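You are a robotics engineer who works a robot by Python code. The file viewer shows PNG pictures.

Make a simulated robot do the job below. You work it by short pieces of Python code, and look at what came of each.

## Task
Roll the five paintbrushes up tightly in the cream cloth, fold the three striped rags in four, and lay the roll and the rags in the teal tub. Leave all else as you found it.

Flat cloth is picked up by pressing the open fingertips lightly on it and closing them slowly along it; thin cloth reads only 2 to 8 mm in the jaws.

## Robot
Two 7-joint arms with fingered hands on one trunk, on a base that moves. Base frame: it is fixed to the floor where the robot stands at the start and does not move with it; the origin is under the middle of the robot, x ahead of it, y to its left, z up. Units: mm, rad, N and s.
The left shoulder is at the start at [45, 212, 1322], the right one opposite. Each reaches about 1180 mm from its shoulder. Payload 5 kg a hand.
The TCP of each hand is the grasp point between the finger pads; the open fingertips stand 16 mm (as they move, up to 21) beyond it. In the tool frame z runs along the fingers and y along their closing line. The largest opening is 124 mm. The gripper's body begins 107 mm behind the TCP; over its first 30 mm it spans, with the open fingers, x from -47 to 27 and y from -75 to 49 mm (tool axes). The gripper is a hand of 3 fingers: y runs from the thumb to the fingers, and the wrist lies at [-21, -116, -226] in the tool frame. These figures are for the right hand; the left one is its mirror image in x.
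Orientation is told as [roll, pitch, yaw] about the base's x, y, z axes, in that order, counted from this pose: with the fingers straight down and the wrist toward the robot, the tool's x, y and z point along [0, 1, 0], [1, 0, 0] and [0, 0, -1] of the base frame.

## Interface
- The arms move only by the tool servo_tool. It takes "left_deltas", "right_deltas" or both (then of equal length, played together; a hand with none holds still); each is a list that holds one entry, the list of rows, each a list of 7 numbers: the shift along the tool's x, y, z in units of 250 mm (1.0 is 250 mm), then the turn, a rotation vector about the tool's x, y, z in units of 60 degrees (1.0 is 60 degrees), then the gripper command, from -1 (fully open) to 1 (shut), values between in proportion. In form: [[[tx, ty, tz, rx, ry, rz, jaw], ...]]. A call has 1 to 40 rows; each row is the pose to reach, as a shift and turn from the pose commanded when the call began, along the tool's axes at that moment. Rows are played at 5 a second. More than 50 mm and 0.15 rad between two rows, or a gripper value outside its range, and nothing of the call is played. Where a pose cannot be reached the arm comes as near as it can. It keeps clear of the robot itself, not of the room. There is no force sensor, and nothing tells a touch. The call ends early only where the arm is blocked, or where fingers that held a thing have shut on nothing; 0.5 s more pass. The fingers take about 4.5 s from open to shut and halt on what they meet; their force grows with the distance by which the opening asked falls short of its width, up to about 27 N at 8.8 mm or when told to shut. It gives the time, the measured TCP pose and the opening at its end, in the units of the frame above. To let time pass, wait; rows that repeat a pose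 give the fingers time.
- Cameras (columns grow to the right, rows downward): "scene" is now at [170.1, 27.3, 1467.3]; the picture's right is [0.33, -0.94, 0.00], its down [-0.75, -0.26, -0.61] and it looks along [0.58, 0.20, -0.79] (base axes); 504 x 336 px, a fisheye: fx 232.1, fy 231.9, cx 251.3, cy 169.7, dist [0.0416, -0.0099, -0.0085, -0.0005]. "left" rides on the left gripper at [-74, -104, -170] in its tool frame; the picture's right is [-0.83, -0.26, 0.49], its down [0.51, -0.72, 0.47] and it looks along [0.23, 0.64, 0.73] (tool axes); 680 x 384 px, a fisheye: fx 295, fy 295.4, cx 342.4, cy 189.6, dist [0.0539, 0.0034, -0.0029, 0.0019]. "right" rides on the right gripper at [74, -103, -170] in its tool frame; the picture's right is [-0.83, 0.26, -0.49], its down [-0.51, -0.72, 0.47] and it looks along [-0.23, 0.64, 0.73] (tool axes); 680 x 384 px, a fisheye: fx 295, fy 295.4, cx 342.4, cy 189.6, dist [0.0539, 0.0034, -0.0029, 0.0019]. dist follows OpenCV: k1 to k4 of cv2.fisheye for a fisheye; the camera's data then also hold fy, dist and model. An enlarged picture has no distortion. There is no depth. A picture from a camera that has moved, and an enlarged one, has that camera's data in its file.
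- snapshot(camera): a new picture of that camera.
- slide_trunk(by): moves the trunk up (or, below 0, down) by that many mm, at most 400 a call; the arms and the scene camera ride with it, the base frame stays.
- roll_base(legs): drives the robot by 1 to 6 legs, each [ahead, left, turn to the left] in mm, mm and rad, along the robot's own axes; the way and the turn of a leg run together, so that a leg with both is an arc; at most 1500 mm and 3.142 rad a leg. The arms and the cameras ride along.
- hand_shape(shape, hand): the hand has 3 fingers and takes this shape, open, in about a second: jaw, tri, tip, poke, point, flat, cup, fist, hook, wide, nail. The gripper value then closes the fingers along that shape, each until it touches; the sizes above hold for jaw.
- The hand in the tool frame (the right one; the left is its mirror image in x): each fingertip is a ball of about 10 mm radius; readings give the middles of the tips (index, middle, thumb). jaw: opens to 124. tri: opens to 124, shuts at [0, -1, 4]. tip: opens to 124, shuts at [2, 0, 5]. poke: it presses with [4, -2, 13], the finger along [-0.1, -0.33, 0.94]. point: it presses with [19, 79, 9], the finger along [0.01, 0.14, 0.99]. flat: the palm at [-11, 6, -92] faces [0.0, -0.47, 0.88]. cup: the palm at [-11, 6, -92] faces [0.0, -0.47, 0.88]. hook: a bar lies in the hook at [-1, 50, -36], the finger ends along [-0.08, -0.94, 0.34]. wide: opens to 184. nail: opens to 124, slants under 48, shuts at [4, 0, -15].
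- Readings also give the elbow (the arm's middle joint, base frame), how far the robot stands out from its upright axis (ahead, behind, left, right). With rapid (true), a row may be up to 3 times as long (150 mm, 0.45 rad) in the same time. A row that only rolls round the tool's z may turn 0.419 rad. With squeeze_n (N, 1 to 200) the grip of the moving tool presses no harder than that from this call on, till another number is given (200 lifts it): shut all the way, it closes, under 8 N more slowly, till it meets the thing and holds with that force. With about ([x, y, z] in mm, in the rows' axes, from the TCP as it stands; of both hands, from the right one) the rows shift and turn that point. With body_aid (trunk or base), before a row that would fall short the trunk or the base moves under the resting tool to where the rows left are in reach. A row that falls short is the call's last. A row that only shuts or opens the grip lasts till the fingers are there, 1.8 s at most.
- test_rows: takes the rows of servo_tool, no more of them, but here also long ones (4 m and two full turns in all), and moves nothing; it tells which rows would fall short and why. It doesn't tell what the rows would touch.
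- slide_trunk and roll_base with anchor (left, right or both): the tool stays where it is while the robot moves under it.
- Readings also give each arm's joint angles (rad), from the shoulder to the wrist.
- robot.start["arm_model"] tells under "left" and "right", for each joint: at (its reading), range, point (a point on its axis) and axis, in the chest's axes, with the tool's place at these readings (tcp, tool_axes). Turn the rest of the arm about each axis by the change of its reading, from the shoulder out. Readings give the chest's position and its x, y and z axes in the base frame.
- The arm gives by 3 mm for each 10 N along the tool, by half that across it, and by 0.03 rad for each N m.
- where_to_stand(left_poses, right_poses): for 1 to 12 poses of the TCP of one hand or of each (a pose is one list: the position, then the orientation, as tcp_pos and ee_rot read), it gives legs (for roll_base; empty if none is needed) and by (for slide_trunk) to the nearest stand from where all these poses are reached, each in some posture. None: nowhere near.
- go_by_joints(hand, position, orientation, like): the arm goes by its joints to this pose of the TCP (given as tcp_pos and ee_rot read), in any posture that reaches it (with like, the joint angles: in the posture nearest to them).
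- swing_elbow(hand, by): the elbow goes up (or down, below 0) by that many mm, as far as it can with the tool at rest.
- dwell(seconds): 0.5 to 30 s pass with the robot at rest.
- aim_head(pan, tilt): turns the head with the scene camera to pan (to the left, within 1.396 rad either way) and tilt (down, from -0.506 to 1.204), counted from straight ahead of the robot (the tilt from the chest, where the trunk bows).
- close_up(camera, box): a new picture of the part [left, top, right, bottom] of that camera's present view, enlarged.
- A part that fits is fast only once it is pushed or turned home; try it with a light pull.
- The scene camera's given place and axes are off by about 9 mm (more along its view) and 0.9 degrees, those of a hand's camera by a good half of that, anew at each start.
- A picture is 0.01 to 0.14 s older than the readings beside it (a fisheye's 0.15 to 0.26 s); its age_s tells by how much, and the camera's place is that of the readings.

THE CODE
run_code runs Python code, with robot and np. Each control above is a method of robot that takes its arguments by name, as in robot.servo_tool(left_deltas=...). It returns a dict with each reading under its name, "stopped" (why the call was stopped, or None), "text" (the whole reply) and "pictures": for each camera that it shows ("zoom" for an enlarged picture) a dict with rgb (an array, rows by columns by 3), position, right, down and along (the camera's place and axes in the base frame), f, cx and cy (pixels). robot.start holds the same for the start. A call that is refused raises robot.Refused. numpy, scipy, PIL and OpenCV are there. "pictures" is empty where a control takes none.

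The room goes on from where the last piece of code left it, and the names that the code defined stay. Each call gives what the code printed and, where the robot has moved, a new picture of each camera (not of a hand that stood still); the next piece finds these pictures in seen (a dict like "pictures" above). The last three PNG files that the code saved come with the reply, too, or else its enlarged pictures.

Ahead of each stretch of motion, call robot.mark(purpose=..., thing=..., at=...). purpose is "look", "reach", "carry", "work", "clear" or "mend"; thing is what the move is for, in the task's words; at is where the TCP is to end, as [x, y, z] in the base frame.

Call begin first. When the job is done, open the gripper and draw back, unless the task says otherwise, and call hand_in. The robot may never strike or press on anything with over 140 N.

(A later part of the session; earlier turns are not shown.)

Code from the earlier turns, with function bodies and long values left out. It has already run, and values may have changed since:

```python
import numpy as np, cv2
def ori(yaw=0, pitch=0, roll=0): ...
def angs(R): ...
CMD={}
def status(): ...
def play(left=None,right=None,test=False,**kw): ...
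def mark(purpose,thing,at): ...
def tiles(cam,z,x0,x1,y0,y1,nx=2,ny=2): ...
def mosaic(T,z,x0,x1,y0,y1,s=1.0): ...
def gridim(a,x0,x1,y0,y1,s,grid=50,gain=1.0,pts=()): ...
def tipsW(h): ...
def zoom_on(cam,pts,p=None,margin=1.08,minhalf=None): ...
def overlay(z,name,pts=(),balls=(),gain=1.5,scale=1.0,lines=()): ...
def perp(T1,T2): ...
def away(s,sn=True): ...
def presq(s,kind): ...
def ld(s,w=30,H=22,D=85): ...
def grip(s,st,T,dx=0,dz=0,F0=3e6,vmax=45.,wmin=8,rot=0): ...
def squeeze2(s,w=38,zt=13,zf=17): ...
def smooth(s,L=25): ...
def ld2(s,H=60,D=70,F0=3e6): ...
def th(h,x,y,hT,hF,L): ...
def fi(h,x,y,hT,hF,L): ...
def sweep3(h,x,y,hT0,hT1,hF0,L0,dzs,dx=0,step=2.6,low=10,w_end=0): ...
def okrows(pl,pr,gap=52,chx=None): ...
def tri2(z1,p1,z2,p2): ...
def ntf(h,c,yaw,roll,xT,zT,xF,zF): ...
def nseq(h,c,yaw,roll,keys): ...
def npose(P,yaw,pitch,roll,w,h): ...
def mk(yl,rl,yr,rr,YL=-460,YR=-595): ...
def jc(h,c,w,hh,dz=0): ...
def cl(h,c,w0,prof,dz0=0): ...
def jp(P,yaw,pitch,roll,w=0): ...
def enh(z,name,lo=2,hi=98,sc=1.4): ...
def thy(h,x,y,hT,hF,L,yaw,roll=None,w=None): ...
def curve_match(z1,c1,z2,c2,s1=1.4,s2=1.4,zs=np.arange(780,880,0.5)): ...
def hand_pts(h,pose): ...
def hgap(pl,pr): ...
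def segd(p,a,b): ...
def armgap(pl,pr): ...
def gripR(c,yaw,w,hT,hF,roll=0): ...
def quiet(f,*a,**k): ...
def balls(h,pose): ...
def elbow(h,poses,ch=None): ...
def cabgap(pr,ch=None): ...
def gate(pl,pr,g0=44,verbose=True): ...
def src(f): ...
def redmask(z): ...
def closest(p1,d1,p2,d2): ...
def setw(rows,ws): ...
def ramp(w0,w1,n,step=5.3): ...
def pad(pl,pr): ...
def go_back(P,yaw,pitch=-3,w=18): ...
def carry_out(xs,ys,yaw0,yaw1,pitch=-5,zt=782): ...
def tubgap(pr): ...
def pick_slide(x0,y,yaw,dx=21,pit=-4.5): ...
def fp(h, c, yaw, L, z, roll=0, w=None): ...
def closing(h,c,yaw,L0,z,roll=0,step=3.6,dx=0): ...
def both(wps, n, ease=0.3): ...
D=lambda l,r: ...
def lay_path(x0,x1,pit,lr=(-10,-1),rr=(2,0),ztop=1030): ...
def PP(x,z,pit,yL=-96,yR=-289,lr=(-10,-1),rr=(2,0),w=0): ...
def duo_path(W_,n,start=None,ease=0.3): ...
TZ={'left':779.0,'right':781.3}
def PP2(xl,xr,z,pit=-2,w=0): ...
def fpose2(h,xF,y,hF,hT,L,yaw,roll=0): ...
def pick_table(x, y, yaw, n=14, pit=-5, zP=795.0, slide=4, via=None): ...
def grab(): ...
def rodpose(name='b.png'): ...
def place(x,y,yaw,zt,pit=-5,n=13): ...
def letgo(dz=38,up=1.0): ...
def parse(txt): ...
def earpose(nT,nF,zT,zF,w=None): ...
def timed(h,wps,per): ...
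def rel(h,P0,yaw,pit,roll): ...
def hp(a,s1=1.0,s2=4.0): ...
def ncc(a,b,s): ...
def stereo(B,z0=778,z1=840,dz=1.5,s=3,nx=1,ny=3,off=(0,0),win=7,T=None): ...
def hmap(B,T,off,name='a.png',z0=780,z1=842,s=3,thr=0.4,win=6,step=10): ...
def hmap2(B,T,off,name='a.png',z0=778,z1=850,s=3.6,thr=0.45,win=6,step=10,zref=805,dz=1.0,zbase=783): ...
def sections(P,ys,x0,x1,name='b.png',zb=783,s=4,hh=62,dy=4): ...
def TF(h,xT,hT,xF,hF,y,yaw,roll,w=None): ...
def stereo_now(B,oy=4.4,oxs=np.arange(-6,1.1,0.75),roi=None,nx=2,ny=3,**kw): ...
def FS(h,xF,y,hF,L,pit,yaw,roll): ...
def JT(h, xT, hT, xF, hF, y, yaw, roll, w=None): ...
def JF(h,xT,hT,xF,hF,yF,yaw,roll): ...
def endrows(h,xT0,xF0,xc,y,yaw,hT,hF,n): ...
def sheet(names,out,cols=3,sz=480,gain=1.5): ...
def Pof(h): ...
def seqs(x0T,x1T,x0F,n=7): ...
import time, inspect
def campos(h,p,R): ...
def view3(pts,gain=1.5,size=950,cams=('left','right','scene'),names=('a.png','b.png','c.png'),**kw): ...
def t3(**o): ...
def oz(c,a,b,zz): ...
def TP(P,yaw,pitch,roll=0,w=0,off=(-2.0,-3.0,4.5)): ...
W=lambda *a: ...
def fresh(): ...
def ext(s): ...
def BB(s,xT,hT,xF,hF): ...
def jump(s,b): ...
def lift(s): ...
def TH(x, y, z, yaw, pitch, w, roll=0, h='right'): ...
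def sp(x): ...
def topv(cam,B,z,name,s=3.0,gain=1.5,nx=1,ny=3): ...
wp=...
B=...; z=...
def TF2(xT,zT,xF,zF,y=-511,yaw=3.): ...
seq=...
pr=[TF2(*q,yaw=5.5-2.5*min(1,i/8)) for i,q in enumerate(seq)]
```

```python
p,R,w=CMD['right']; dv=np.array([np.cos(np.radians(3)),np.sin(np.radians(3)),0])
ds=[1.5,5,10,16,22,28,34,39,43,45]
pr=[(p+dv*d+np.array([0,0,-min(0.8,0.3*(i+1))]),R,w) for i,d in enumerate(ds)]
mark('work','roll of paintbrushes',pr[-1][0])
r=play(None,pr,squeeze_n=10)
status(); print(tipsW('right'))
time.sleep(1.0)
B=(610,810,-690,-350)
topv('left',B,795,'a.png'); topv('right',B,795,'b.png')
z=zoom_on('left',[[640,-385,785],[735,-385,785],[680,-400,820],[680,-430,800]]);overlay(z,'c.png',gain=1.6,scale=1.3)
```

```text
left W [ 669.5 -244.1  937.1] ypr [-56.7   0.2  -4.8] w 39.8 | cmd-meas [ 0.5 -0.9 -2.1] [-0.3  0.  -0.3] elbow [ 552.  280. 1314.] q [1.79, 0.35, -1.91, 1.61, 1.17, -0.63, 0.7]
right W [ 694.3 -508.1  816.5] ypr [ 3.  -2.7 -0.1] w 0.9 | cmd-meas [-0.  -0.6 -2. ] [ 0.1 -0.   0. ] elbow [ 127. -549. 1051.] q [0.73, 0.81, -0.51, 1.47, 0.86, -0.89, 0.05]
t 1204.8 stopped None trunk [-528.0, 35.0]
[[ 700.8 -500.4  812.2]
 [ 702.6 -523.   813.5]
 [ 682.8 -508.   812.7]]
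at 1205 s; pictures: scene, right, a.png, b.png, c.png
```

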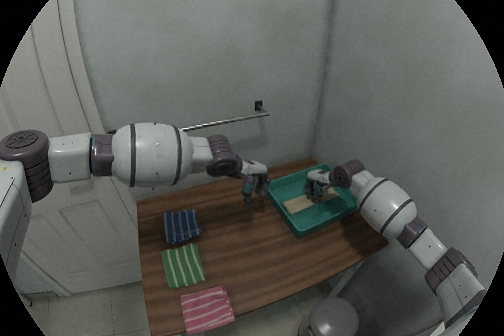

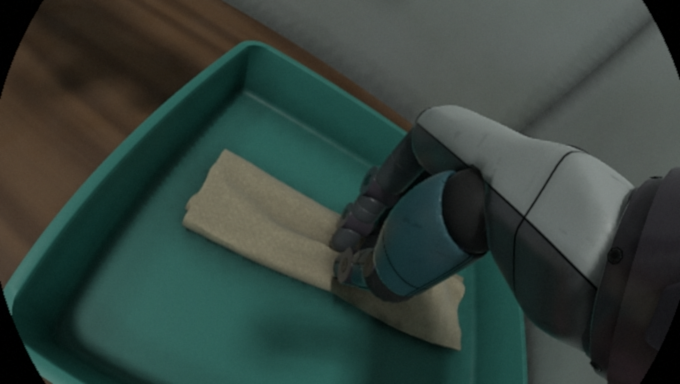

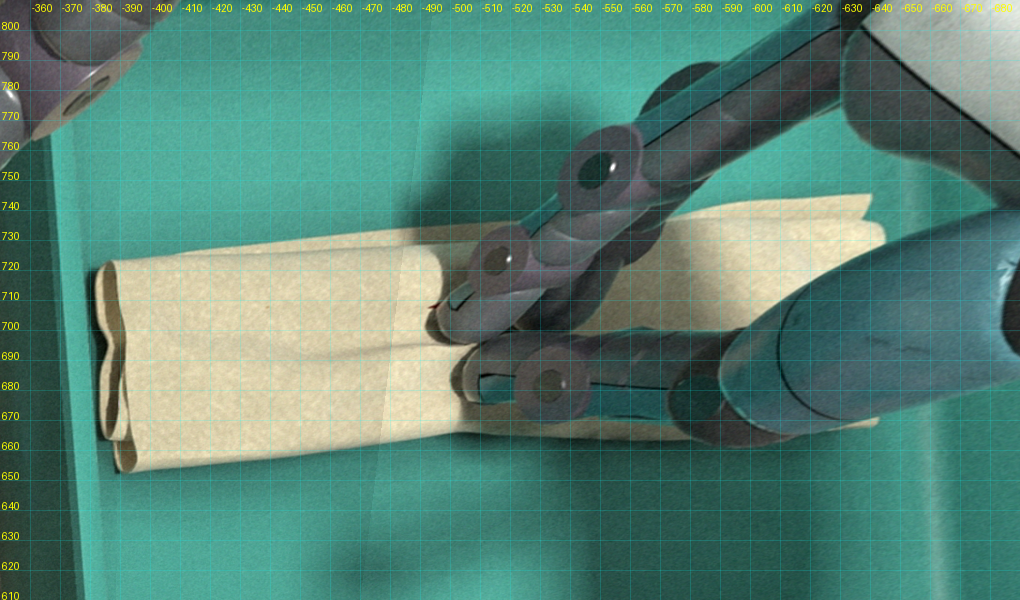

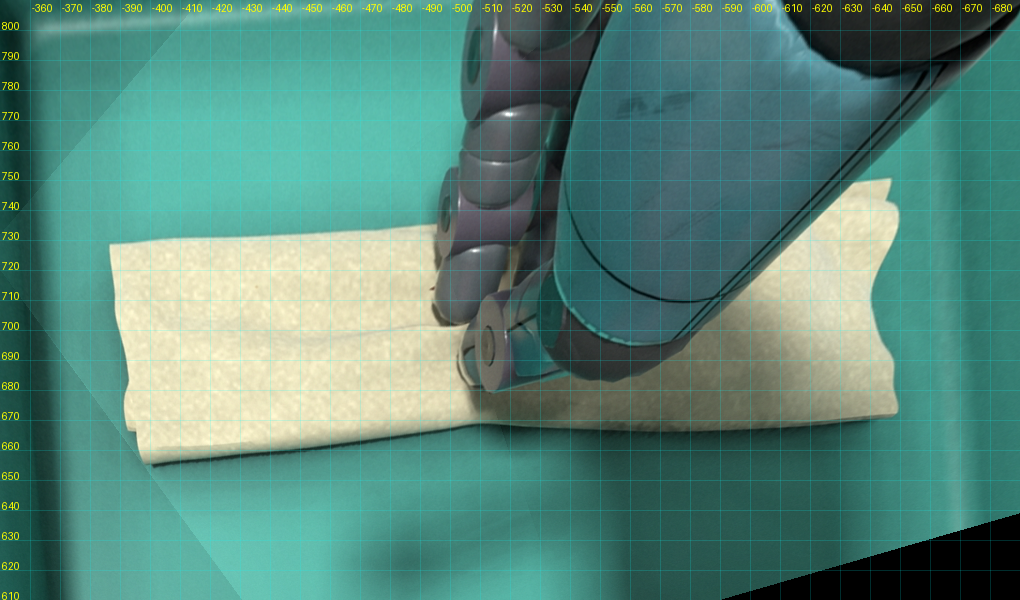

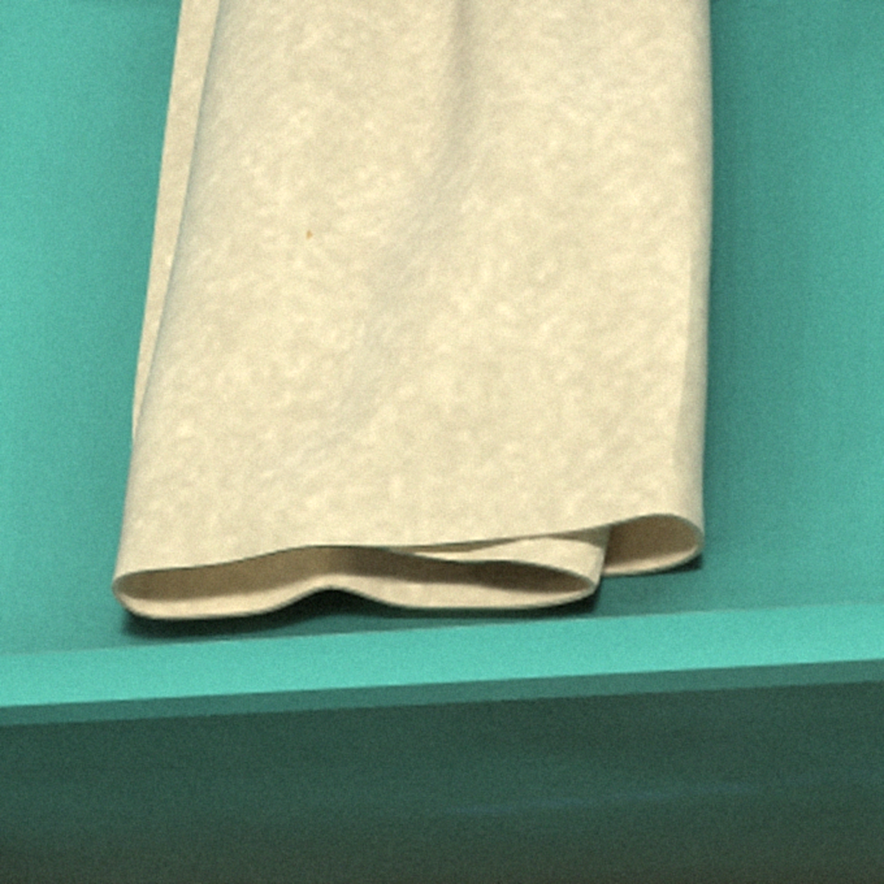

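```python
for nm,o in (('DIP',dict(left=(456,432),right=(585,410),scene=(415,402))),('PIP',dict(left=(380,354),right=(640,330),scene=(400,317))),('thumbIP',dict(left=(643,356),right=(585,533),scene=(514,470)))):
    P,e=t3(**o); print(nm,P.round(1),e,'rel index ball',(P-np.array([656.8,-501.3,812.8])).round(1),'rel thumb',(P-np.array([639.1,-510.4,813.8])).round(1))
z=zoom_on('left',[[660,-505,790],[770,-505,790],[700,-505,880]]);overlay(z,'a.png',balls=tipsW('right'),gain=1.7,scale=1.4)
```

```text
DIP [ 667.1 -490.4  824.1] [1.1 2.6 1.5] rel index ball [10.3 10.9 11.3] rel thumb [28.  20.  10.3]
PIP [ 677.8 -486.6  855. ] [1.8 2.6 1.2] rel index ball [21.  14.7 42.2] rel thumb [38.7 23.8 41.2]
thumbIP [ 625.8 -500.7  829.7] [1.3 2.7 1.5] rel index ball [-31.    0.6  16.9] rel thumb [-13.3   9.7  15.9]
at 1205 s; pictures: a.png
```

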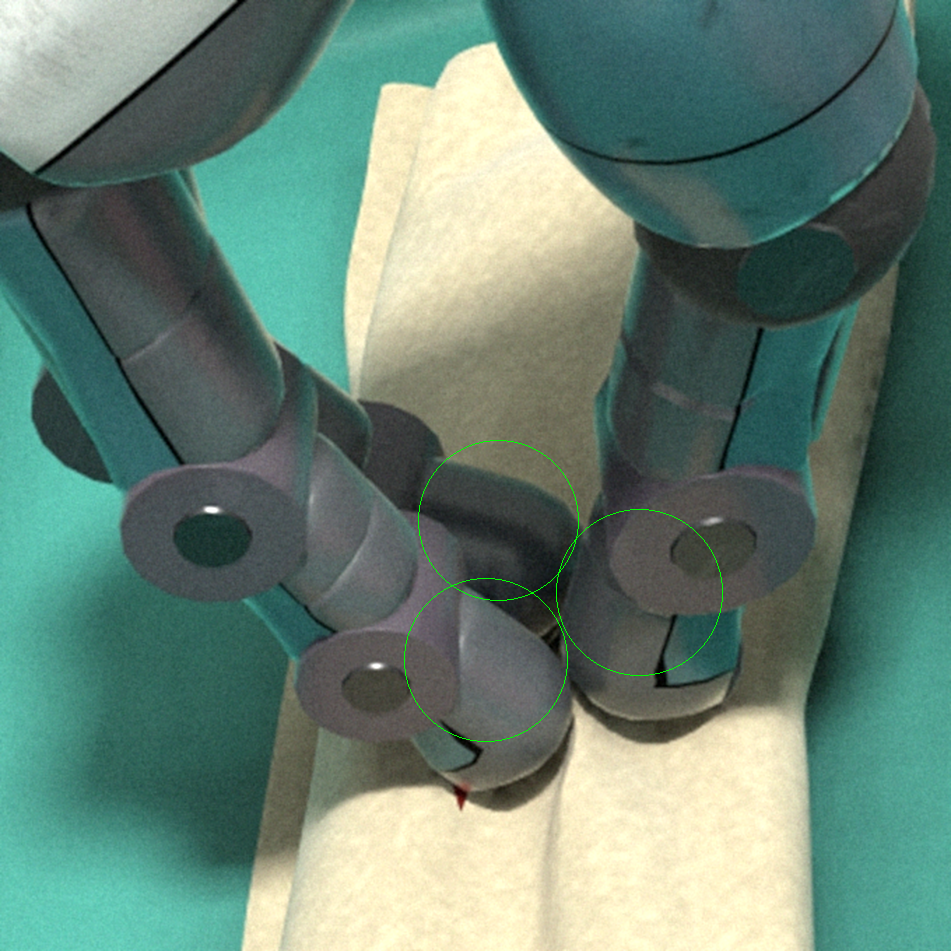

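```python
def FB(x,y,z,yaw,pitch,w,roll=0,h='right'):
    R=ori(yaw,pitch,roll); b=balls(h,(np.zeros(3),R,w)); return (np.array([x,y,z],float)-b[:2].mean(0),R,w)
p,R,w=CMD['right']; print(balls('right',(p,R,w)).round(1))
ds=[2,7,15,24,33,42,50,57,61,62]
prA=[(p-dv*d,R,w) for d in ds]
b0=balls('right',prA[-1])[:2].mean(0); print(b0)
seq=[(1.5,2,0,10),(1,7,4,15),(-2,13,10,15),(-6,17,16.5,12),(-11,19,23,8),(-16,19,29.5,4),(-20,16,35.5,2),(-23,11,40,2),(-24,6,42,2),(-24,2,42,2),(-24,0.3,42,2)]
prB=[FB(b0[0]+dx,b0[1]+0.05*dx,b0[2]+dz,3,pt,ww) for dx,dz,pt,ww in seq]
prC=[(prB[-1][0]+dv*d,prB[-1][1],2) for d in np.linspace(8,105,13)]
for nm,q in (('A',prA),('AB',prA+prB),('ABC',prA+prB+prC)):
    print(nm,gate([tuple(CMD['left'])],q))
print(tubgap(prA+prB+prC))
print('near rim',oz('left',0,0,838) if False else '')
B=(520,640,-690,-350); topv('left',B,838,'a.png')
```

```text
[[ 706.5 -499.   810.5]
 [ 708.3 -523.9  810.5]
 [ 681.4 -509.3  810.3]]
[ 645.5 -514.7  810.5]
left err 0.0 margin [1.18, 0.76, 0.66, 0.91, 1.69, 1.39, 2.31] elbowY 280.0 wristY -126.0 max dw 0.0
right err 0.2 margin [1.74, 1.21, 2.05, 0.9, 1.99, 1.12, 2.88] elbowY -574.0 wristY -540.0 max dw 0.0
camgap 283 | hgap 174 arm 266 cab 229 -> True
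A True
left err 0.0 margin [1.18, 0.76, 0.66, 0.91, 1.69, 1.39, 2.31] elbowY 280.0 wristY -126.0 max dw 0.0
right err 0.2 margin [1.74, 1.1, 1.82, 0.9, 1.9, 0.36, 2.88] elbowY -575.0 wristY -540.0 max dw 5.0
camgap 262 | hgap 142 arm 238 cab 229 -> False
AB False
left err 0.0 margin [1.18, 0.76, 0.66, 0.91, 1.69, 1.39, 2.31] elbowY 280.0 wristY -126.0 max dw 0.0
right err 0.3 margin [1.67, 0.85, 1.76, 0.59, 1.9, 0.36, 2.81] elbowY -575.0 wristY -540.0 max dw 5.0
camgap 262 | hgap 136 arm 216 cab 229 -> False
ABC False
136
near rim
at 1205 s; pictures: a.png
```

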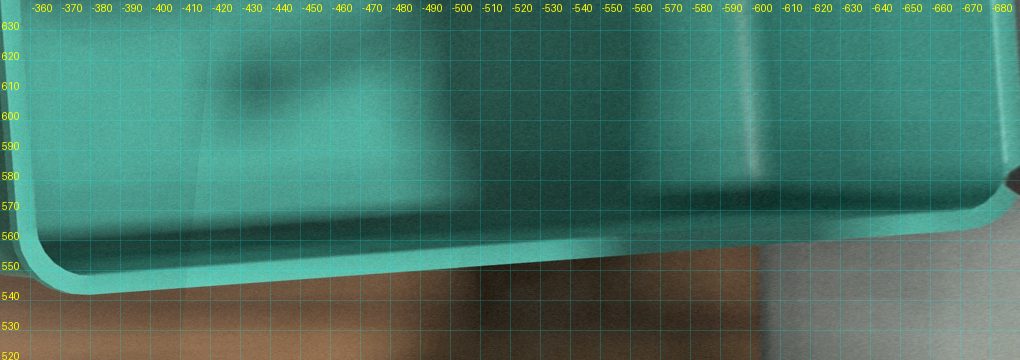

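```python
mark('work','roll of paintbrushes',prB[-1][0])
r=play(None,prA+prB,squeeze_n=200)
status(); print(tipsW('right'))
time.sleep(1.0)
B=(570,770,-690,-350)
topv('left',B,795,'a.png')
z=zoom_on('left',[[590,-505,790],[720,-505,790],[650,-505,870]]);overlay(z,'b.png',balls=tipsW('right'),gain=1.7,scale=1.4)
z=zoom_on('left',[[580,-385,785],[675,-385,785],[620,-400,820],[620,-430,800]]);overlay(z,'c.png',gain=1.6,scale=1.3)
```

```text
left W [ 670.  -244.3  936.8] ypr [-56.7   0.2  -4.8] w 39.8 | cmd-meas [ 0.  -0.7 -1.8] [-0.3  0.  -0.3] elbow [ 552.  280. 1314.] q [1.79, 0.35, -1.91, 1.61, 1.17, -0.63, 0.7]
right W [ 616.4 -512.5  821.4] ypr [ 2.7 41.8 -0.3] w 0.0 | cmd-meas [-0.5 -0.2  0.3] [0.2 0.2 0.1] elbow [ 239. -524. 1092.] q [1.04, 0.69, -0.73, 1.17, 0.94, -1.65, 0.0]
t 1209.5 stopped None trunk [-528.0, 35.0]
[[ 616.6 -503.6  813.7]
 [ 617.8 -527.3  816.2]
 [ 611.7 -513.9  822.6]]
at 1209 s; pictures: scene, right, a.png, b.png, c.png
```

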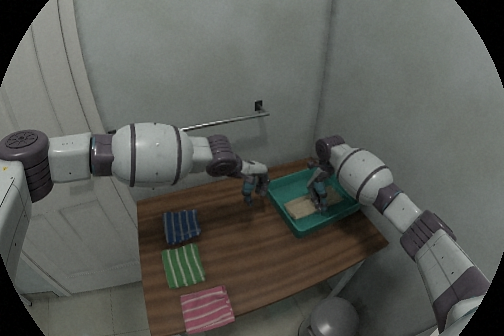

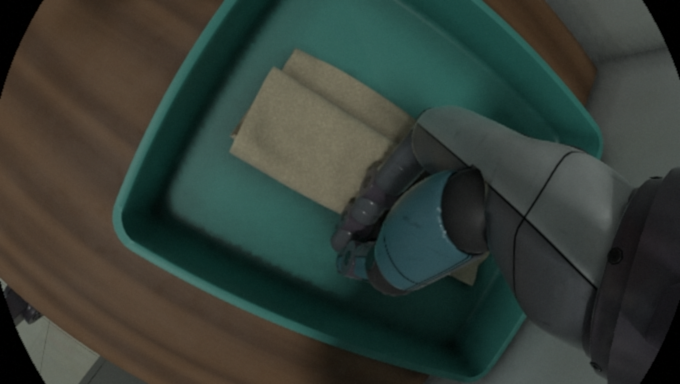

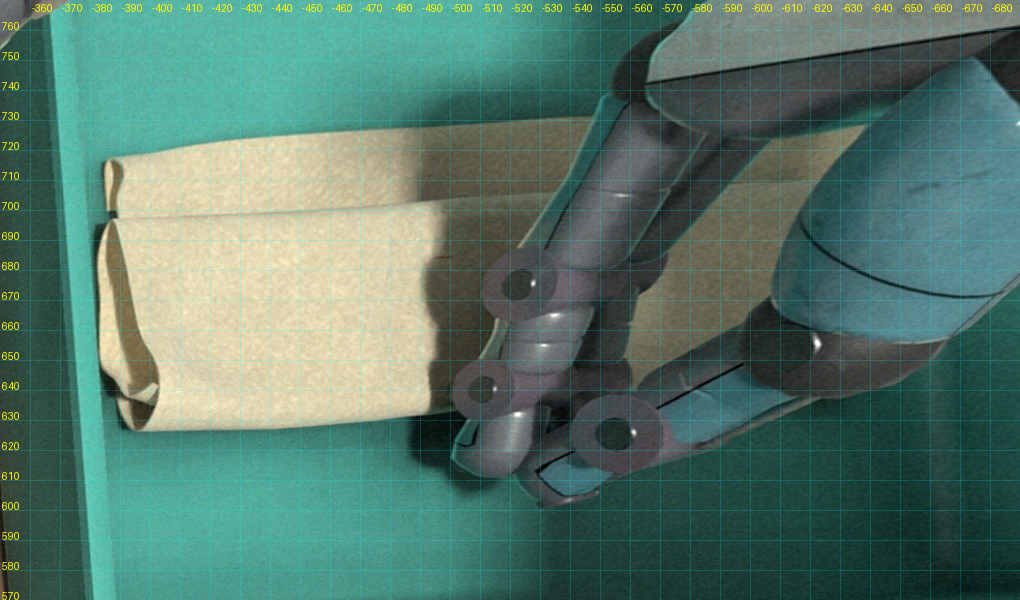

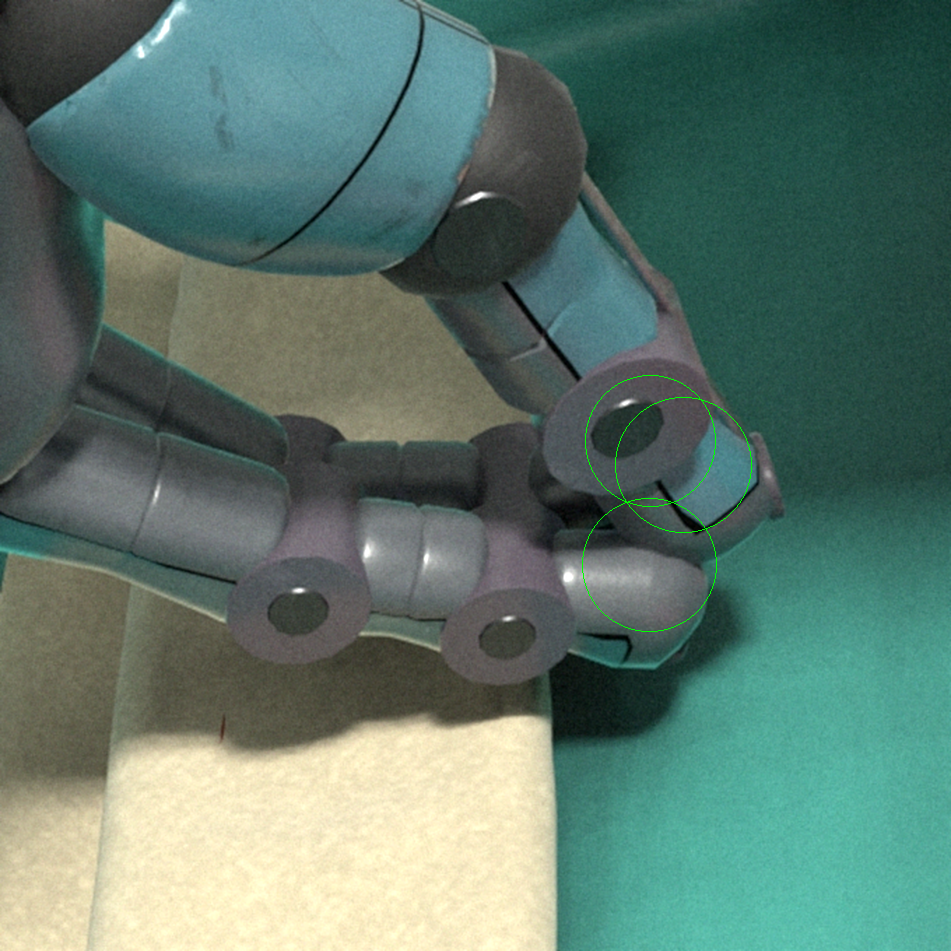

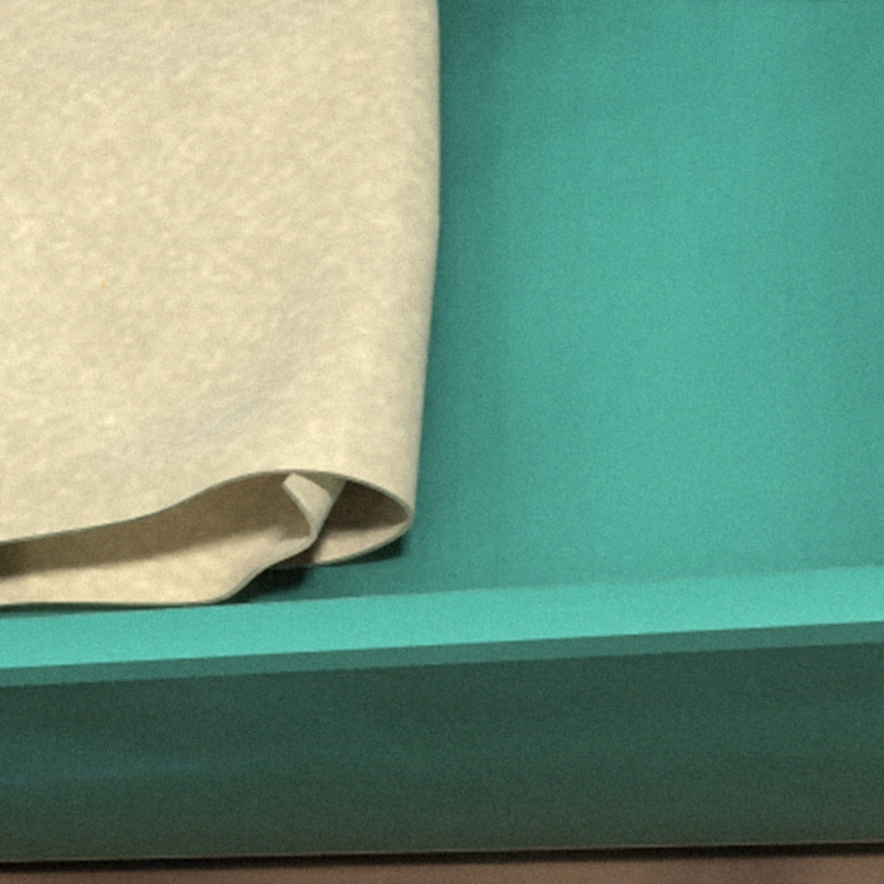

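```python
p,R,w=CMD['right']
mv_=[(2,4),(8,8),(16,9),(23,7),(26,3),(27,-0.5),(28,-1.5),(31,-1.8),(36,-1.8),(42,-1.8),(48,-1.8),(54,-1.8),(60,-1.8),(65,-1.8),(68,-1.8)]
pr=[(p+dv*d+np.array([0,0,dz]),R,2) for d,dz in mv_]
mark('work','roll of paintbrushes',pr[-1][0])
r=play(None,pr)
status(); print(tipsW('right'))
time.sleep(1.0)
B=(600,800,-690,-350)
topv('left',B,795,'a.png')
z=zoom_on('left',[[640,-505,790],[770,-505,790],[700,-505,870]]);overlay(z,'b.png',balls=tipsW('right'),gain=1.7,scale=1.4)
z=zoom_on('left',[[630,-385,785],[745,-385,785],[680,-400,820],[680,-430,800]]);overlay(z,'c.png',gain=1.6,scale=1.3)
```

```text
left W [ 669.7 -244.2  936.6] ypr [-56.7   0.2  -4.8] w 39.8 | cmd-meas [ 0.3 -0.8 -1.6] [-0.3  0.  -0.3] elbow [ 552.  280. 1314.] q [1.79, 0.35, -1.91, 1.61, 1.17, -0.63, 0.7]
right W [ 683.5 -508.4  821. ] ypr [ 2.7 42.1 -0.1] w 0.0 | cmd-meas [ 0.4 -0.8 -1.1] [ 0.1 -0.1  0.2] elbow [ 313. -475. 1112.] q [1.19, 0.55, -0.77, 0.87, 0.88, -1.6, -0.1]
t 1212.8 stopped None trunk [-528.0, 35.0]
[[ 684.4 -504.2  813.6]
 [ 684.7 -524.1  815.2]
 [ 680.4 -513.7  823.2]]
at 1213 s; pictures: scene, right, a.png, b.png, c.png
```

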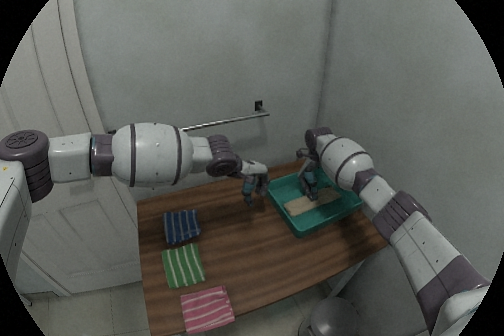

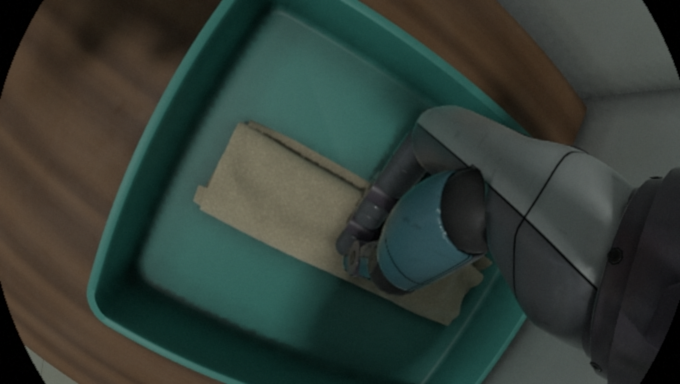

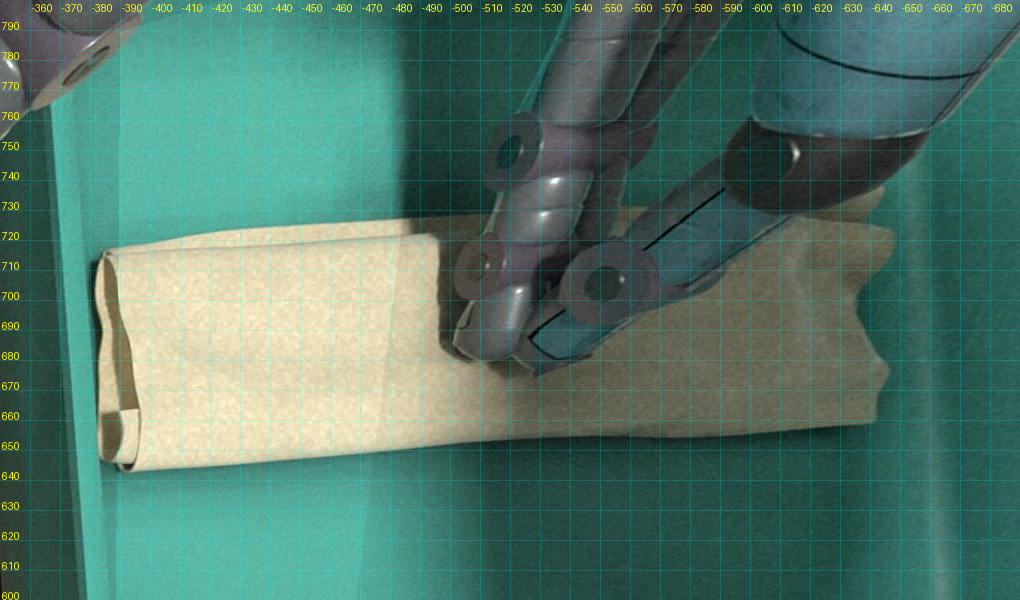

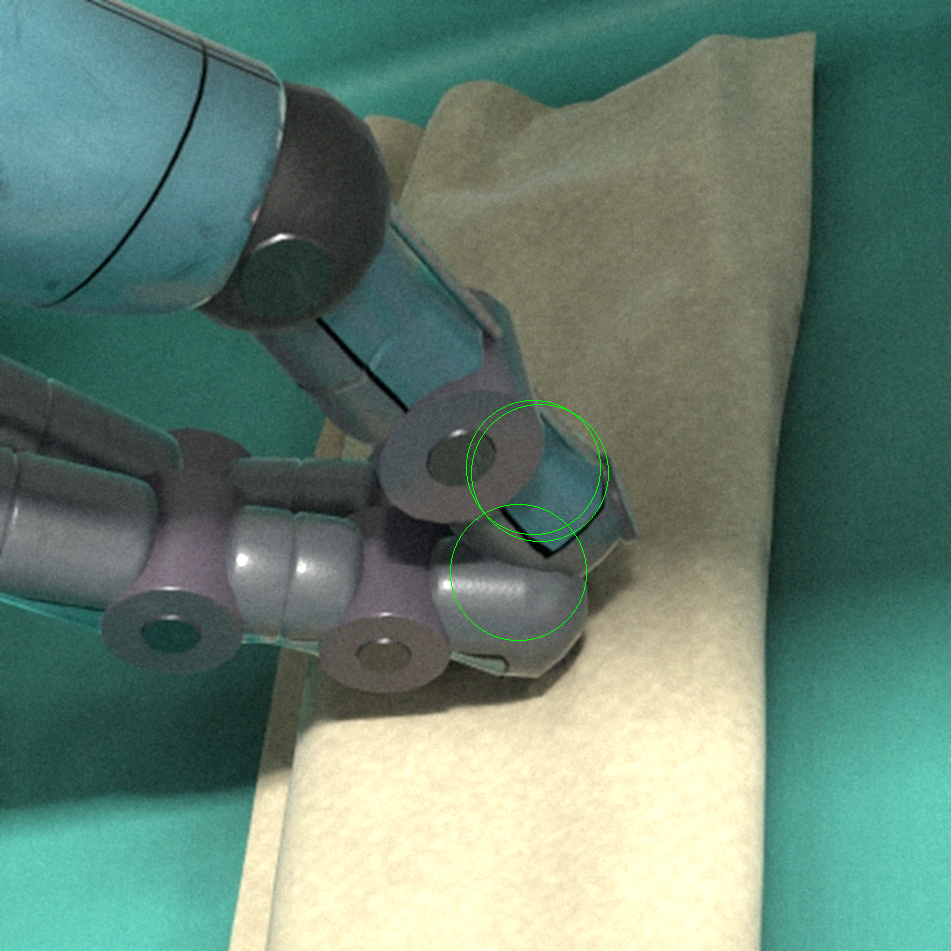

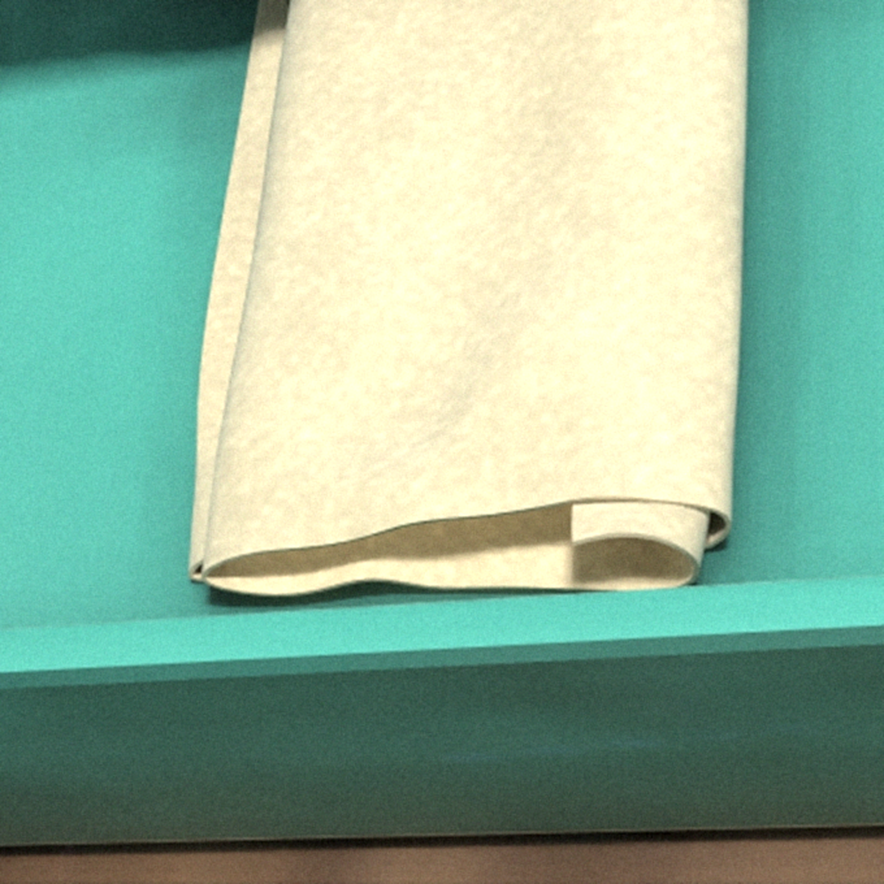

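```python
p,R,w=CMD['right']
pr=[(p+dv*d,R,2) for d in (2,7,13,19,23,25)]
mark('work','roll of paintbrushes',pr[-1][0])
r=play(None,pr)
status(); print(tipsW('right'))
time.sleep(1.0)
B=(600,800,-690,-350)
topv('left',B,795,'a.png')
z=zoom_on('left',[[640,-385,785],[745,-385,785],[690,-400,820],[690,-430,800]]);overlay(z,'c.png',gain=1.5,scale=1.3)
z=zoom_on('scene',[[640,-385,785],[745,-385,785],[690,-400,820],[690,-480,800]]);overlay(z,'b.png',gain=1.5,scale=1.8)
```

```text
left W [ 669.4 -244.2  936.8] ypr [-56.7   0.2  -4.8] w 39.8 | cmd-meas [ 0.6 -0.8 -1.8] [-0.3  0.  -0.3] elbow [ 552.  280. 1314.] q [1.79, 0.35, -1.91, 1.61, 1.17, -0.63, 0.7]
right W [ 709.3 -507.1  821.1] ypr [ 2.6 41.9 -0.2] w 0.0 | cmd-meas [-0.5 -0.8 -1.2] [0.1 0.1 0.3] elbow [ 343. -451. 1127.] q [1.25, 0.48, -0.78, 0.72, 0.86, -1.57, -0.15]
t 1215.1 stopped None trunk [-528.0, 35.0]
[[ 709.2 -503.4  814.8]
 [ 710.6 -522.8  815.3]
 [ 706.1 -512.4  823.3]]
at 1218 s; pictures: scene, right, a.png, c.png, b.png
```

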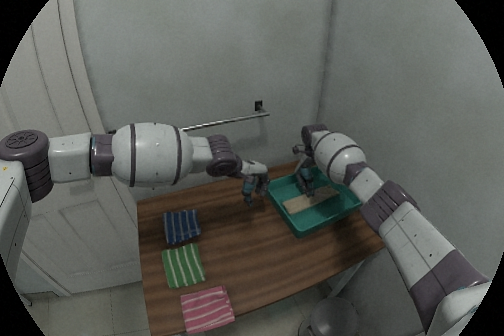

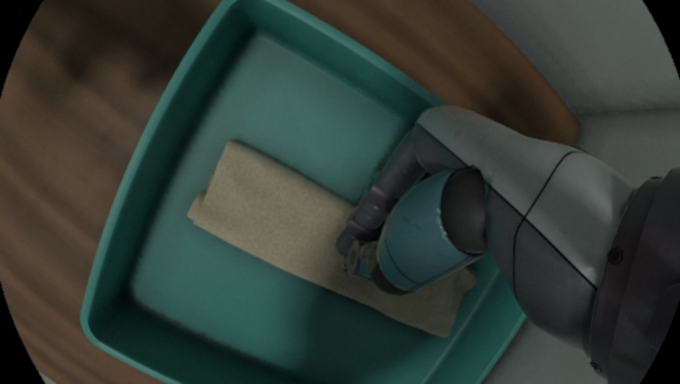

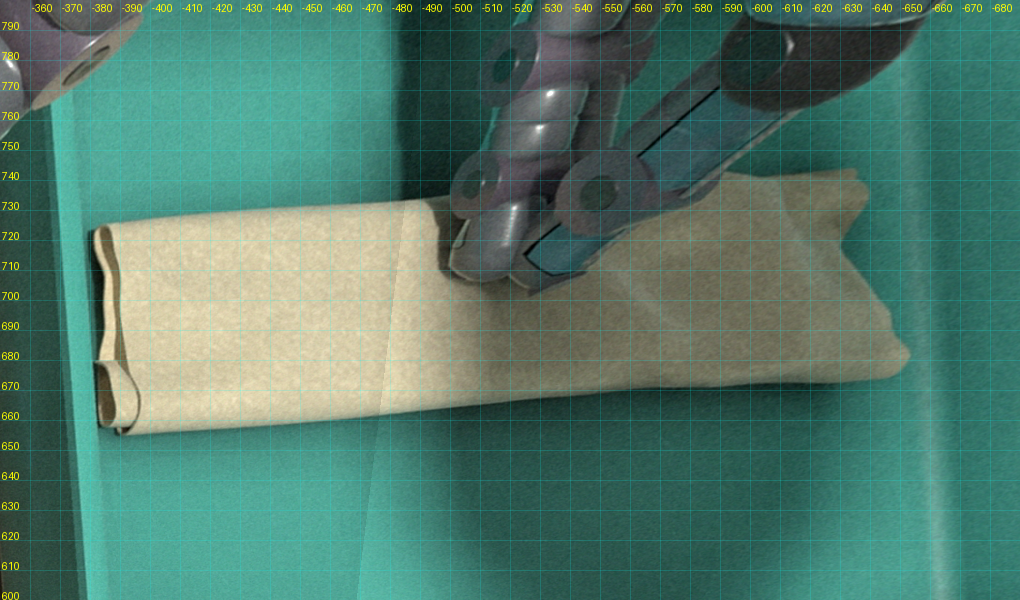

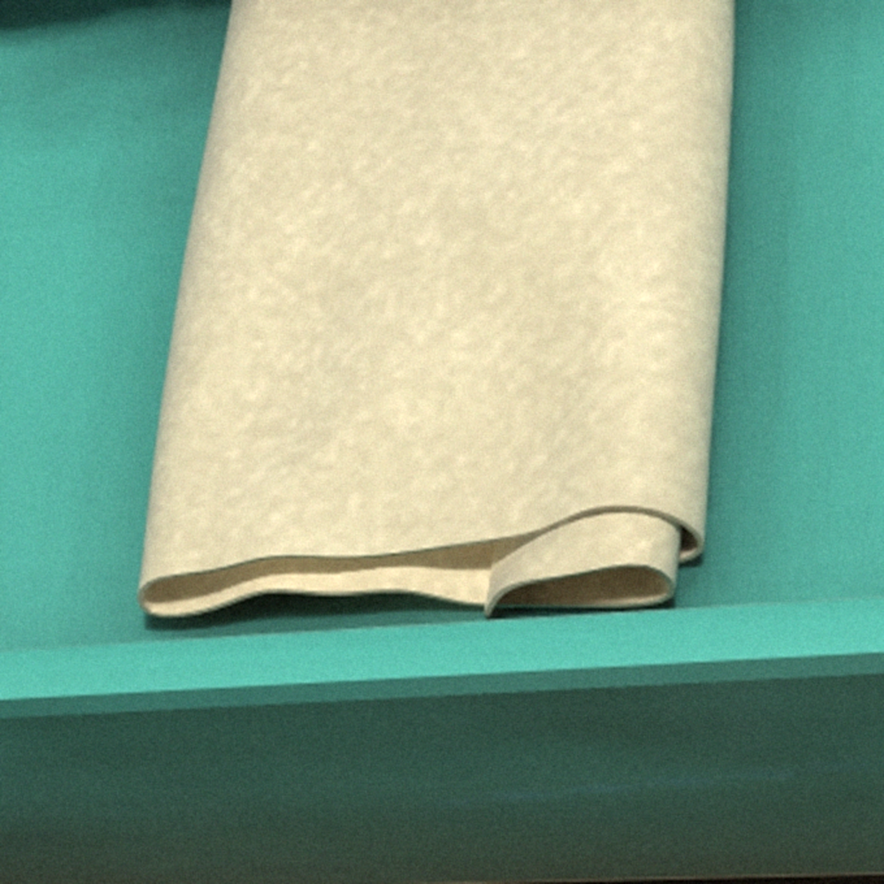

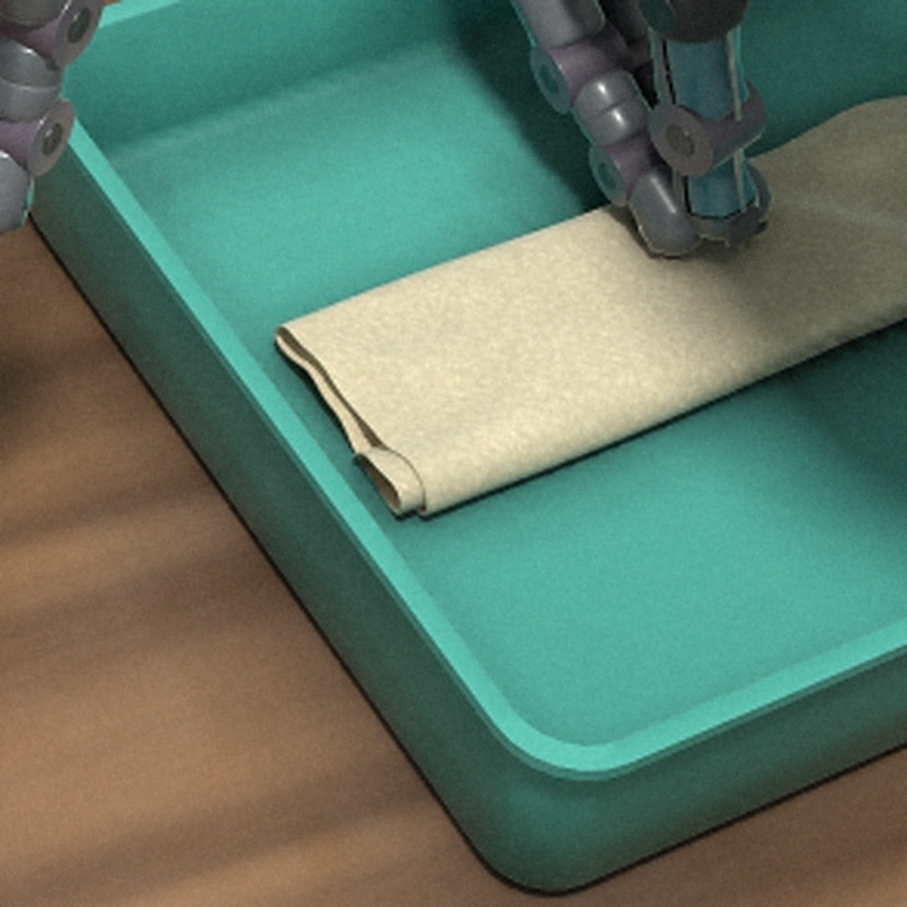

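```python
B=(640,760,-670,-370)
T,Pc=stereo_now(B,oy=4.2,oxs=np.arange(-5.5,2.6,0.5),s=3.2)
sections(Pc,[-392,-402,-415,-430,-445,-460,-475,-490],640,760)
z=zoom_on('right',[[650,-380,785],[735,-380,785],[690,-480,800]]);overlay(z,'c.png',gain=2.0,scale=1.3)
```

```text
[[565.0, -188.0, 1115.0], [742.0, -428.0, 1014.0]]
[(0.616, -5.5), (0.602, -5.0), (0.604, -4.5), (0.624, -4.0), (0.621, -3.5), (0.634, -3.0), (0.672, -2.5), (0.668, -2.0), (0.624, -1.5), (0.59, -1.0), (0.549, -0.5), (0.521, 0.0), (0.509, 0.5), (0.494, 1.0), (0.484, 1.5), (0.484, 2.0), (0.483, 2.5)]
at 1221 s; pictures: a.png, b.png, c.png
```

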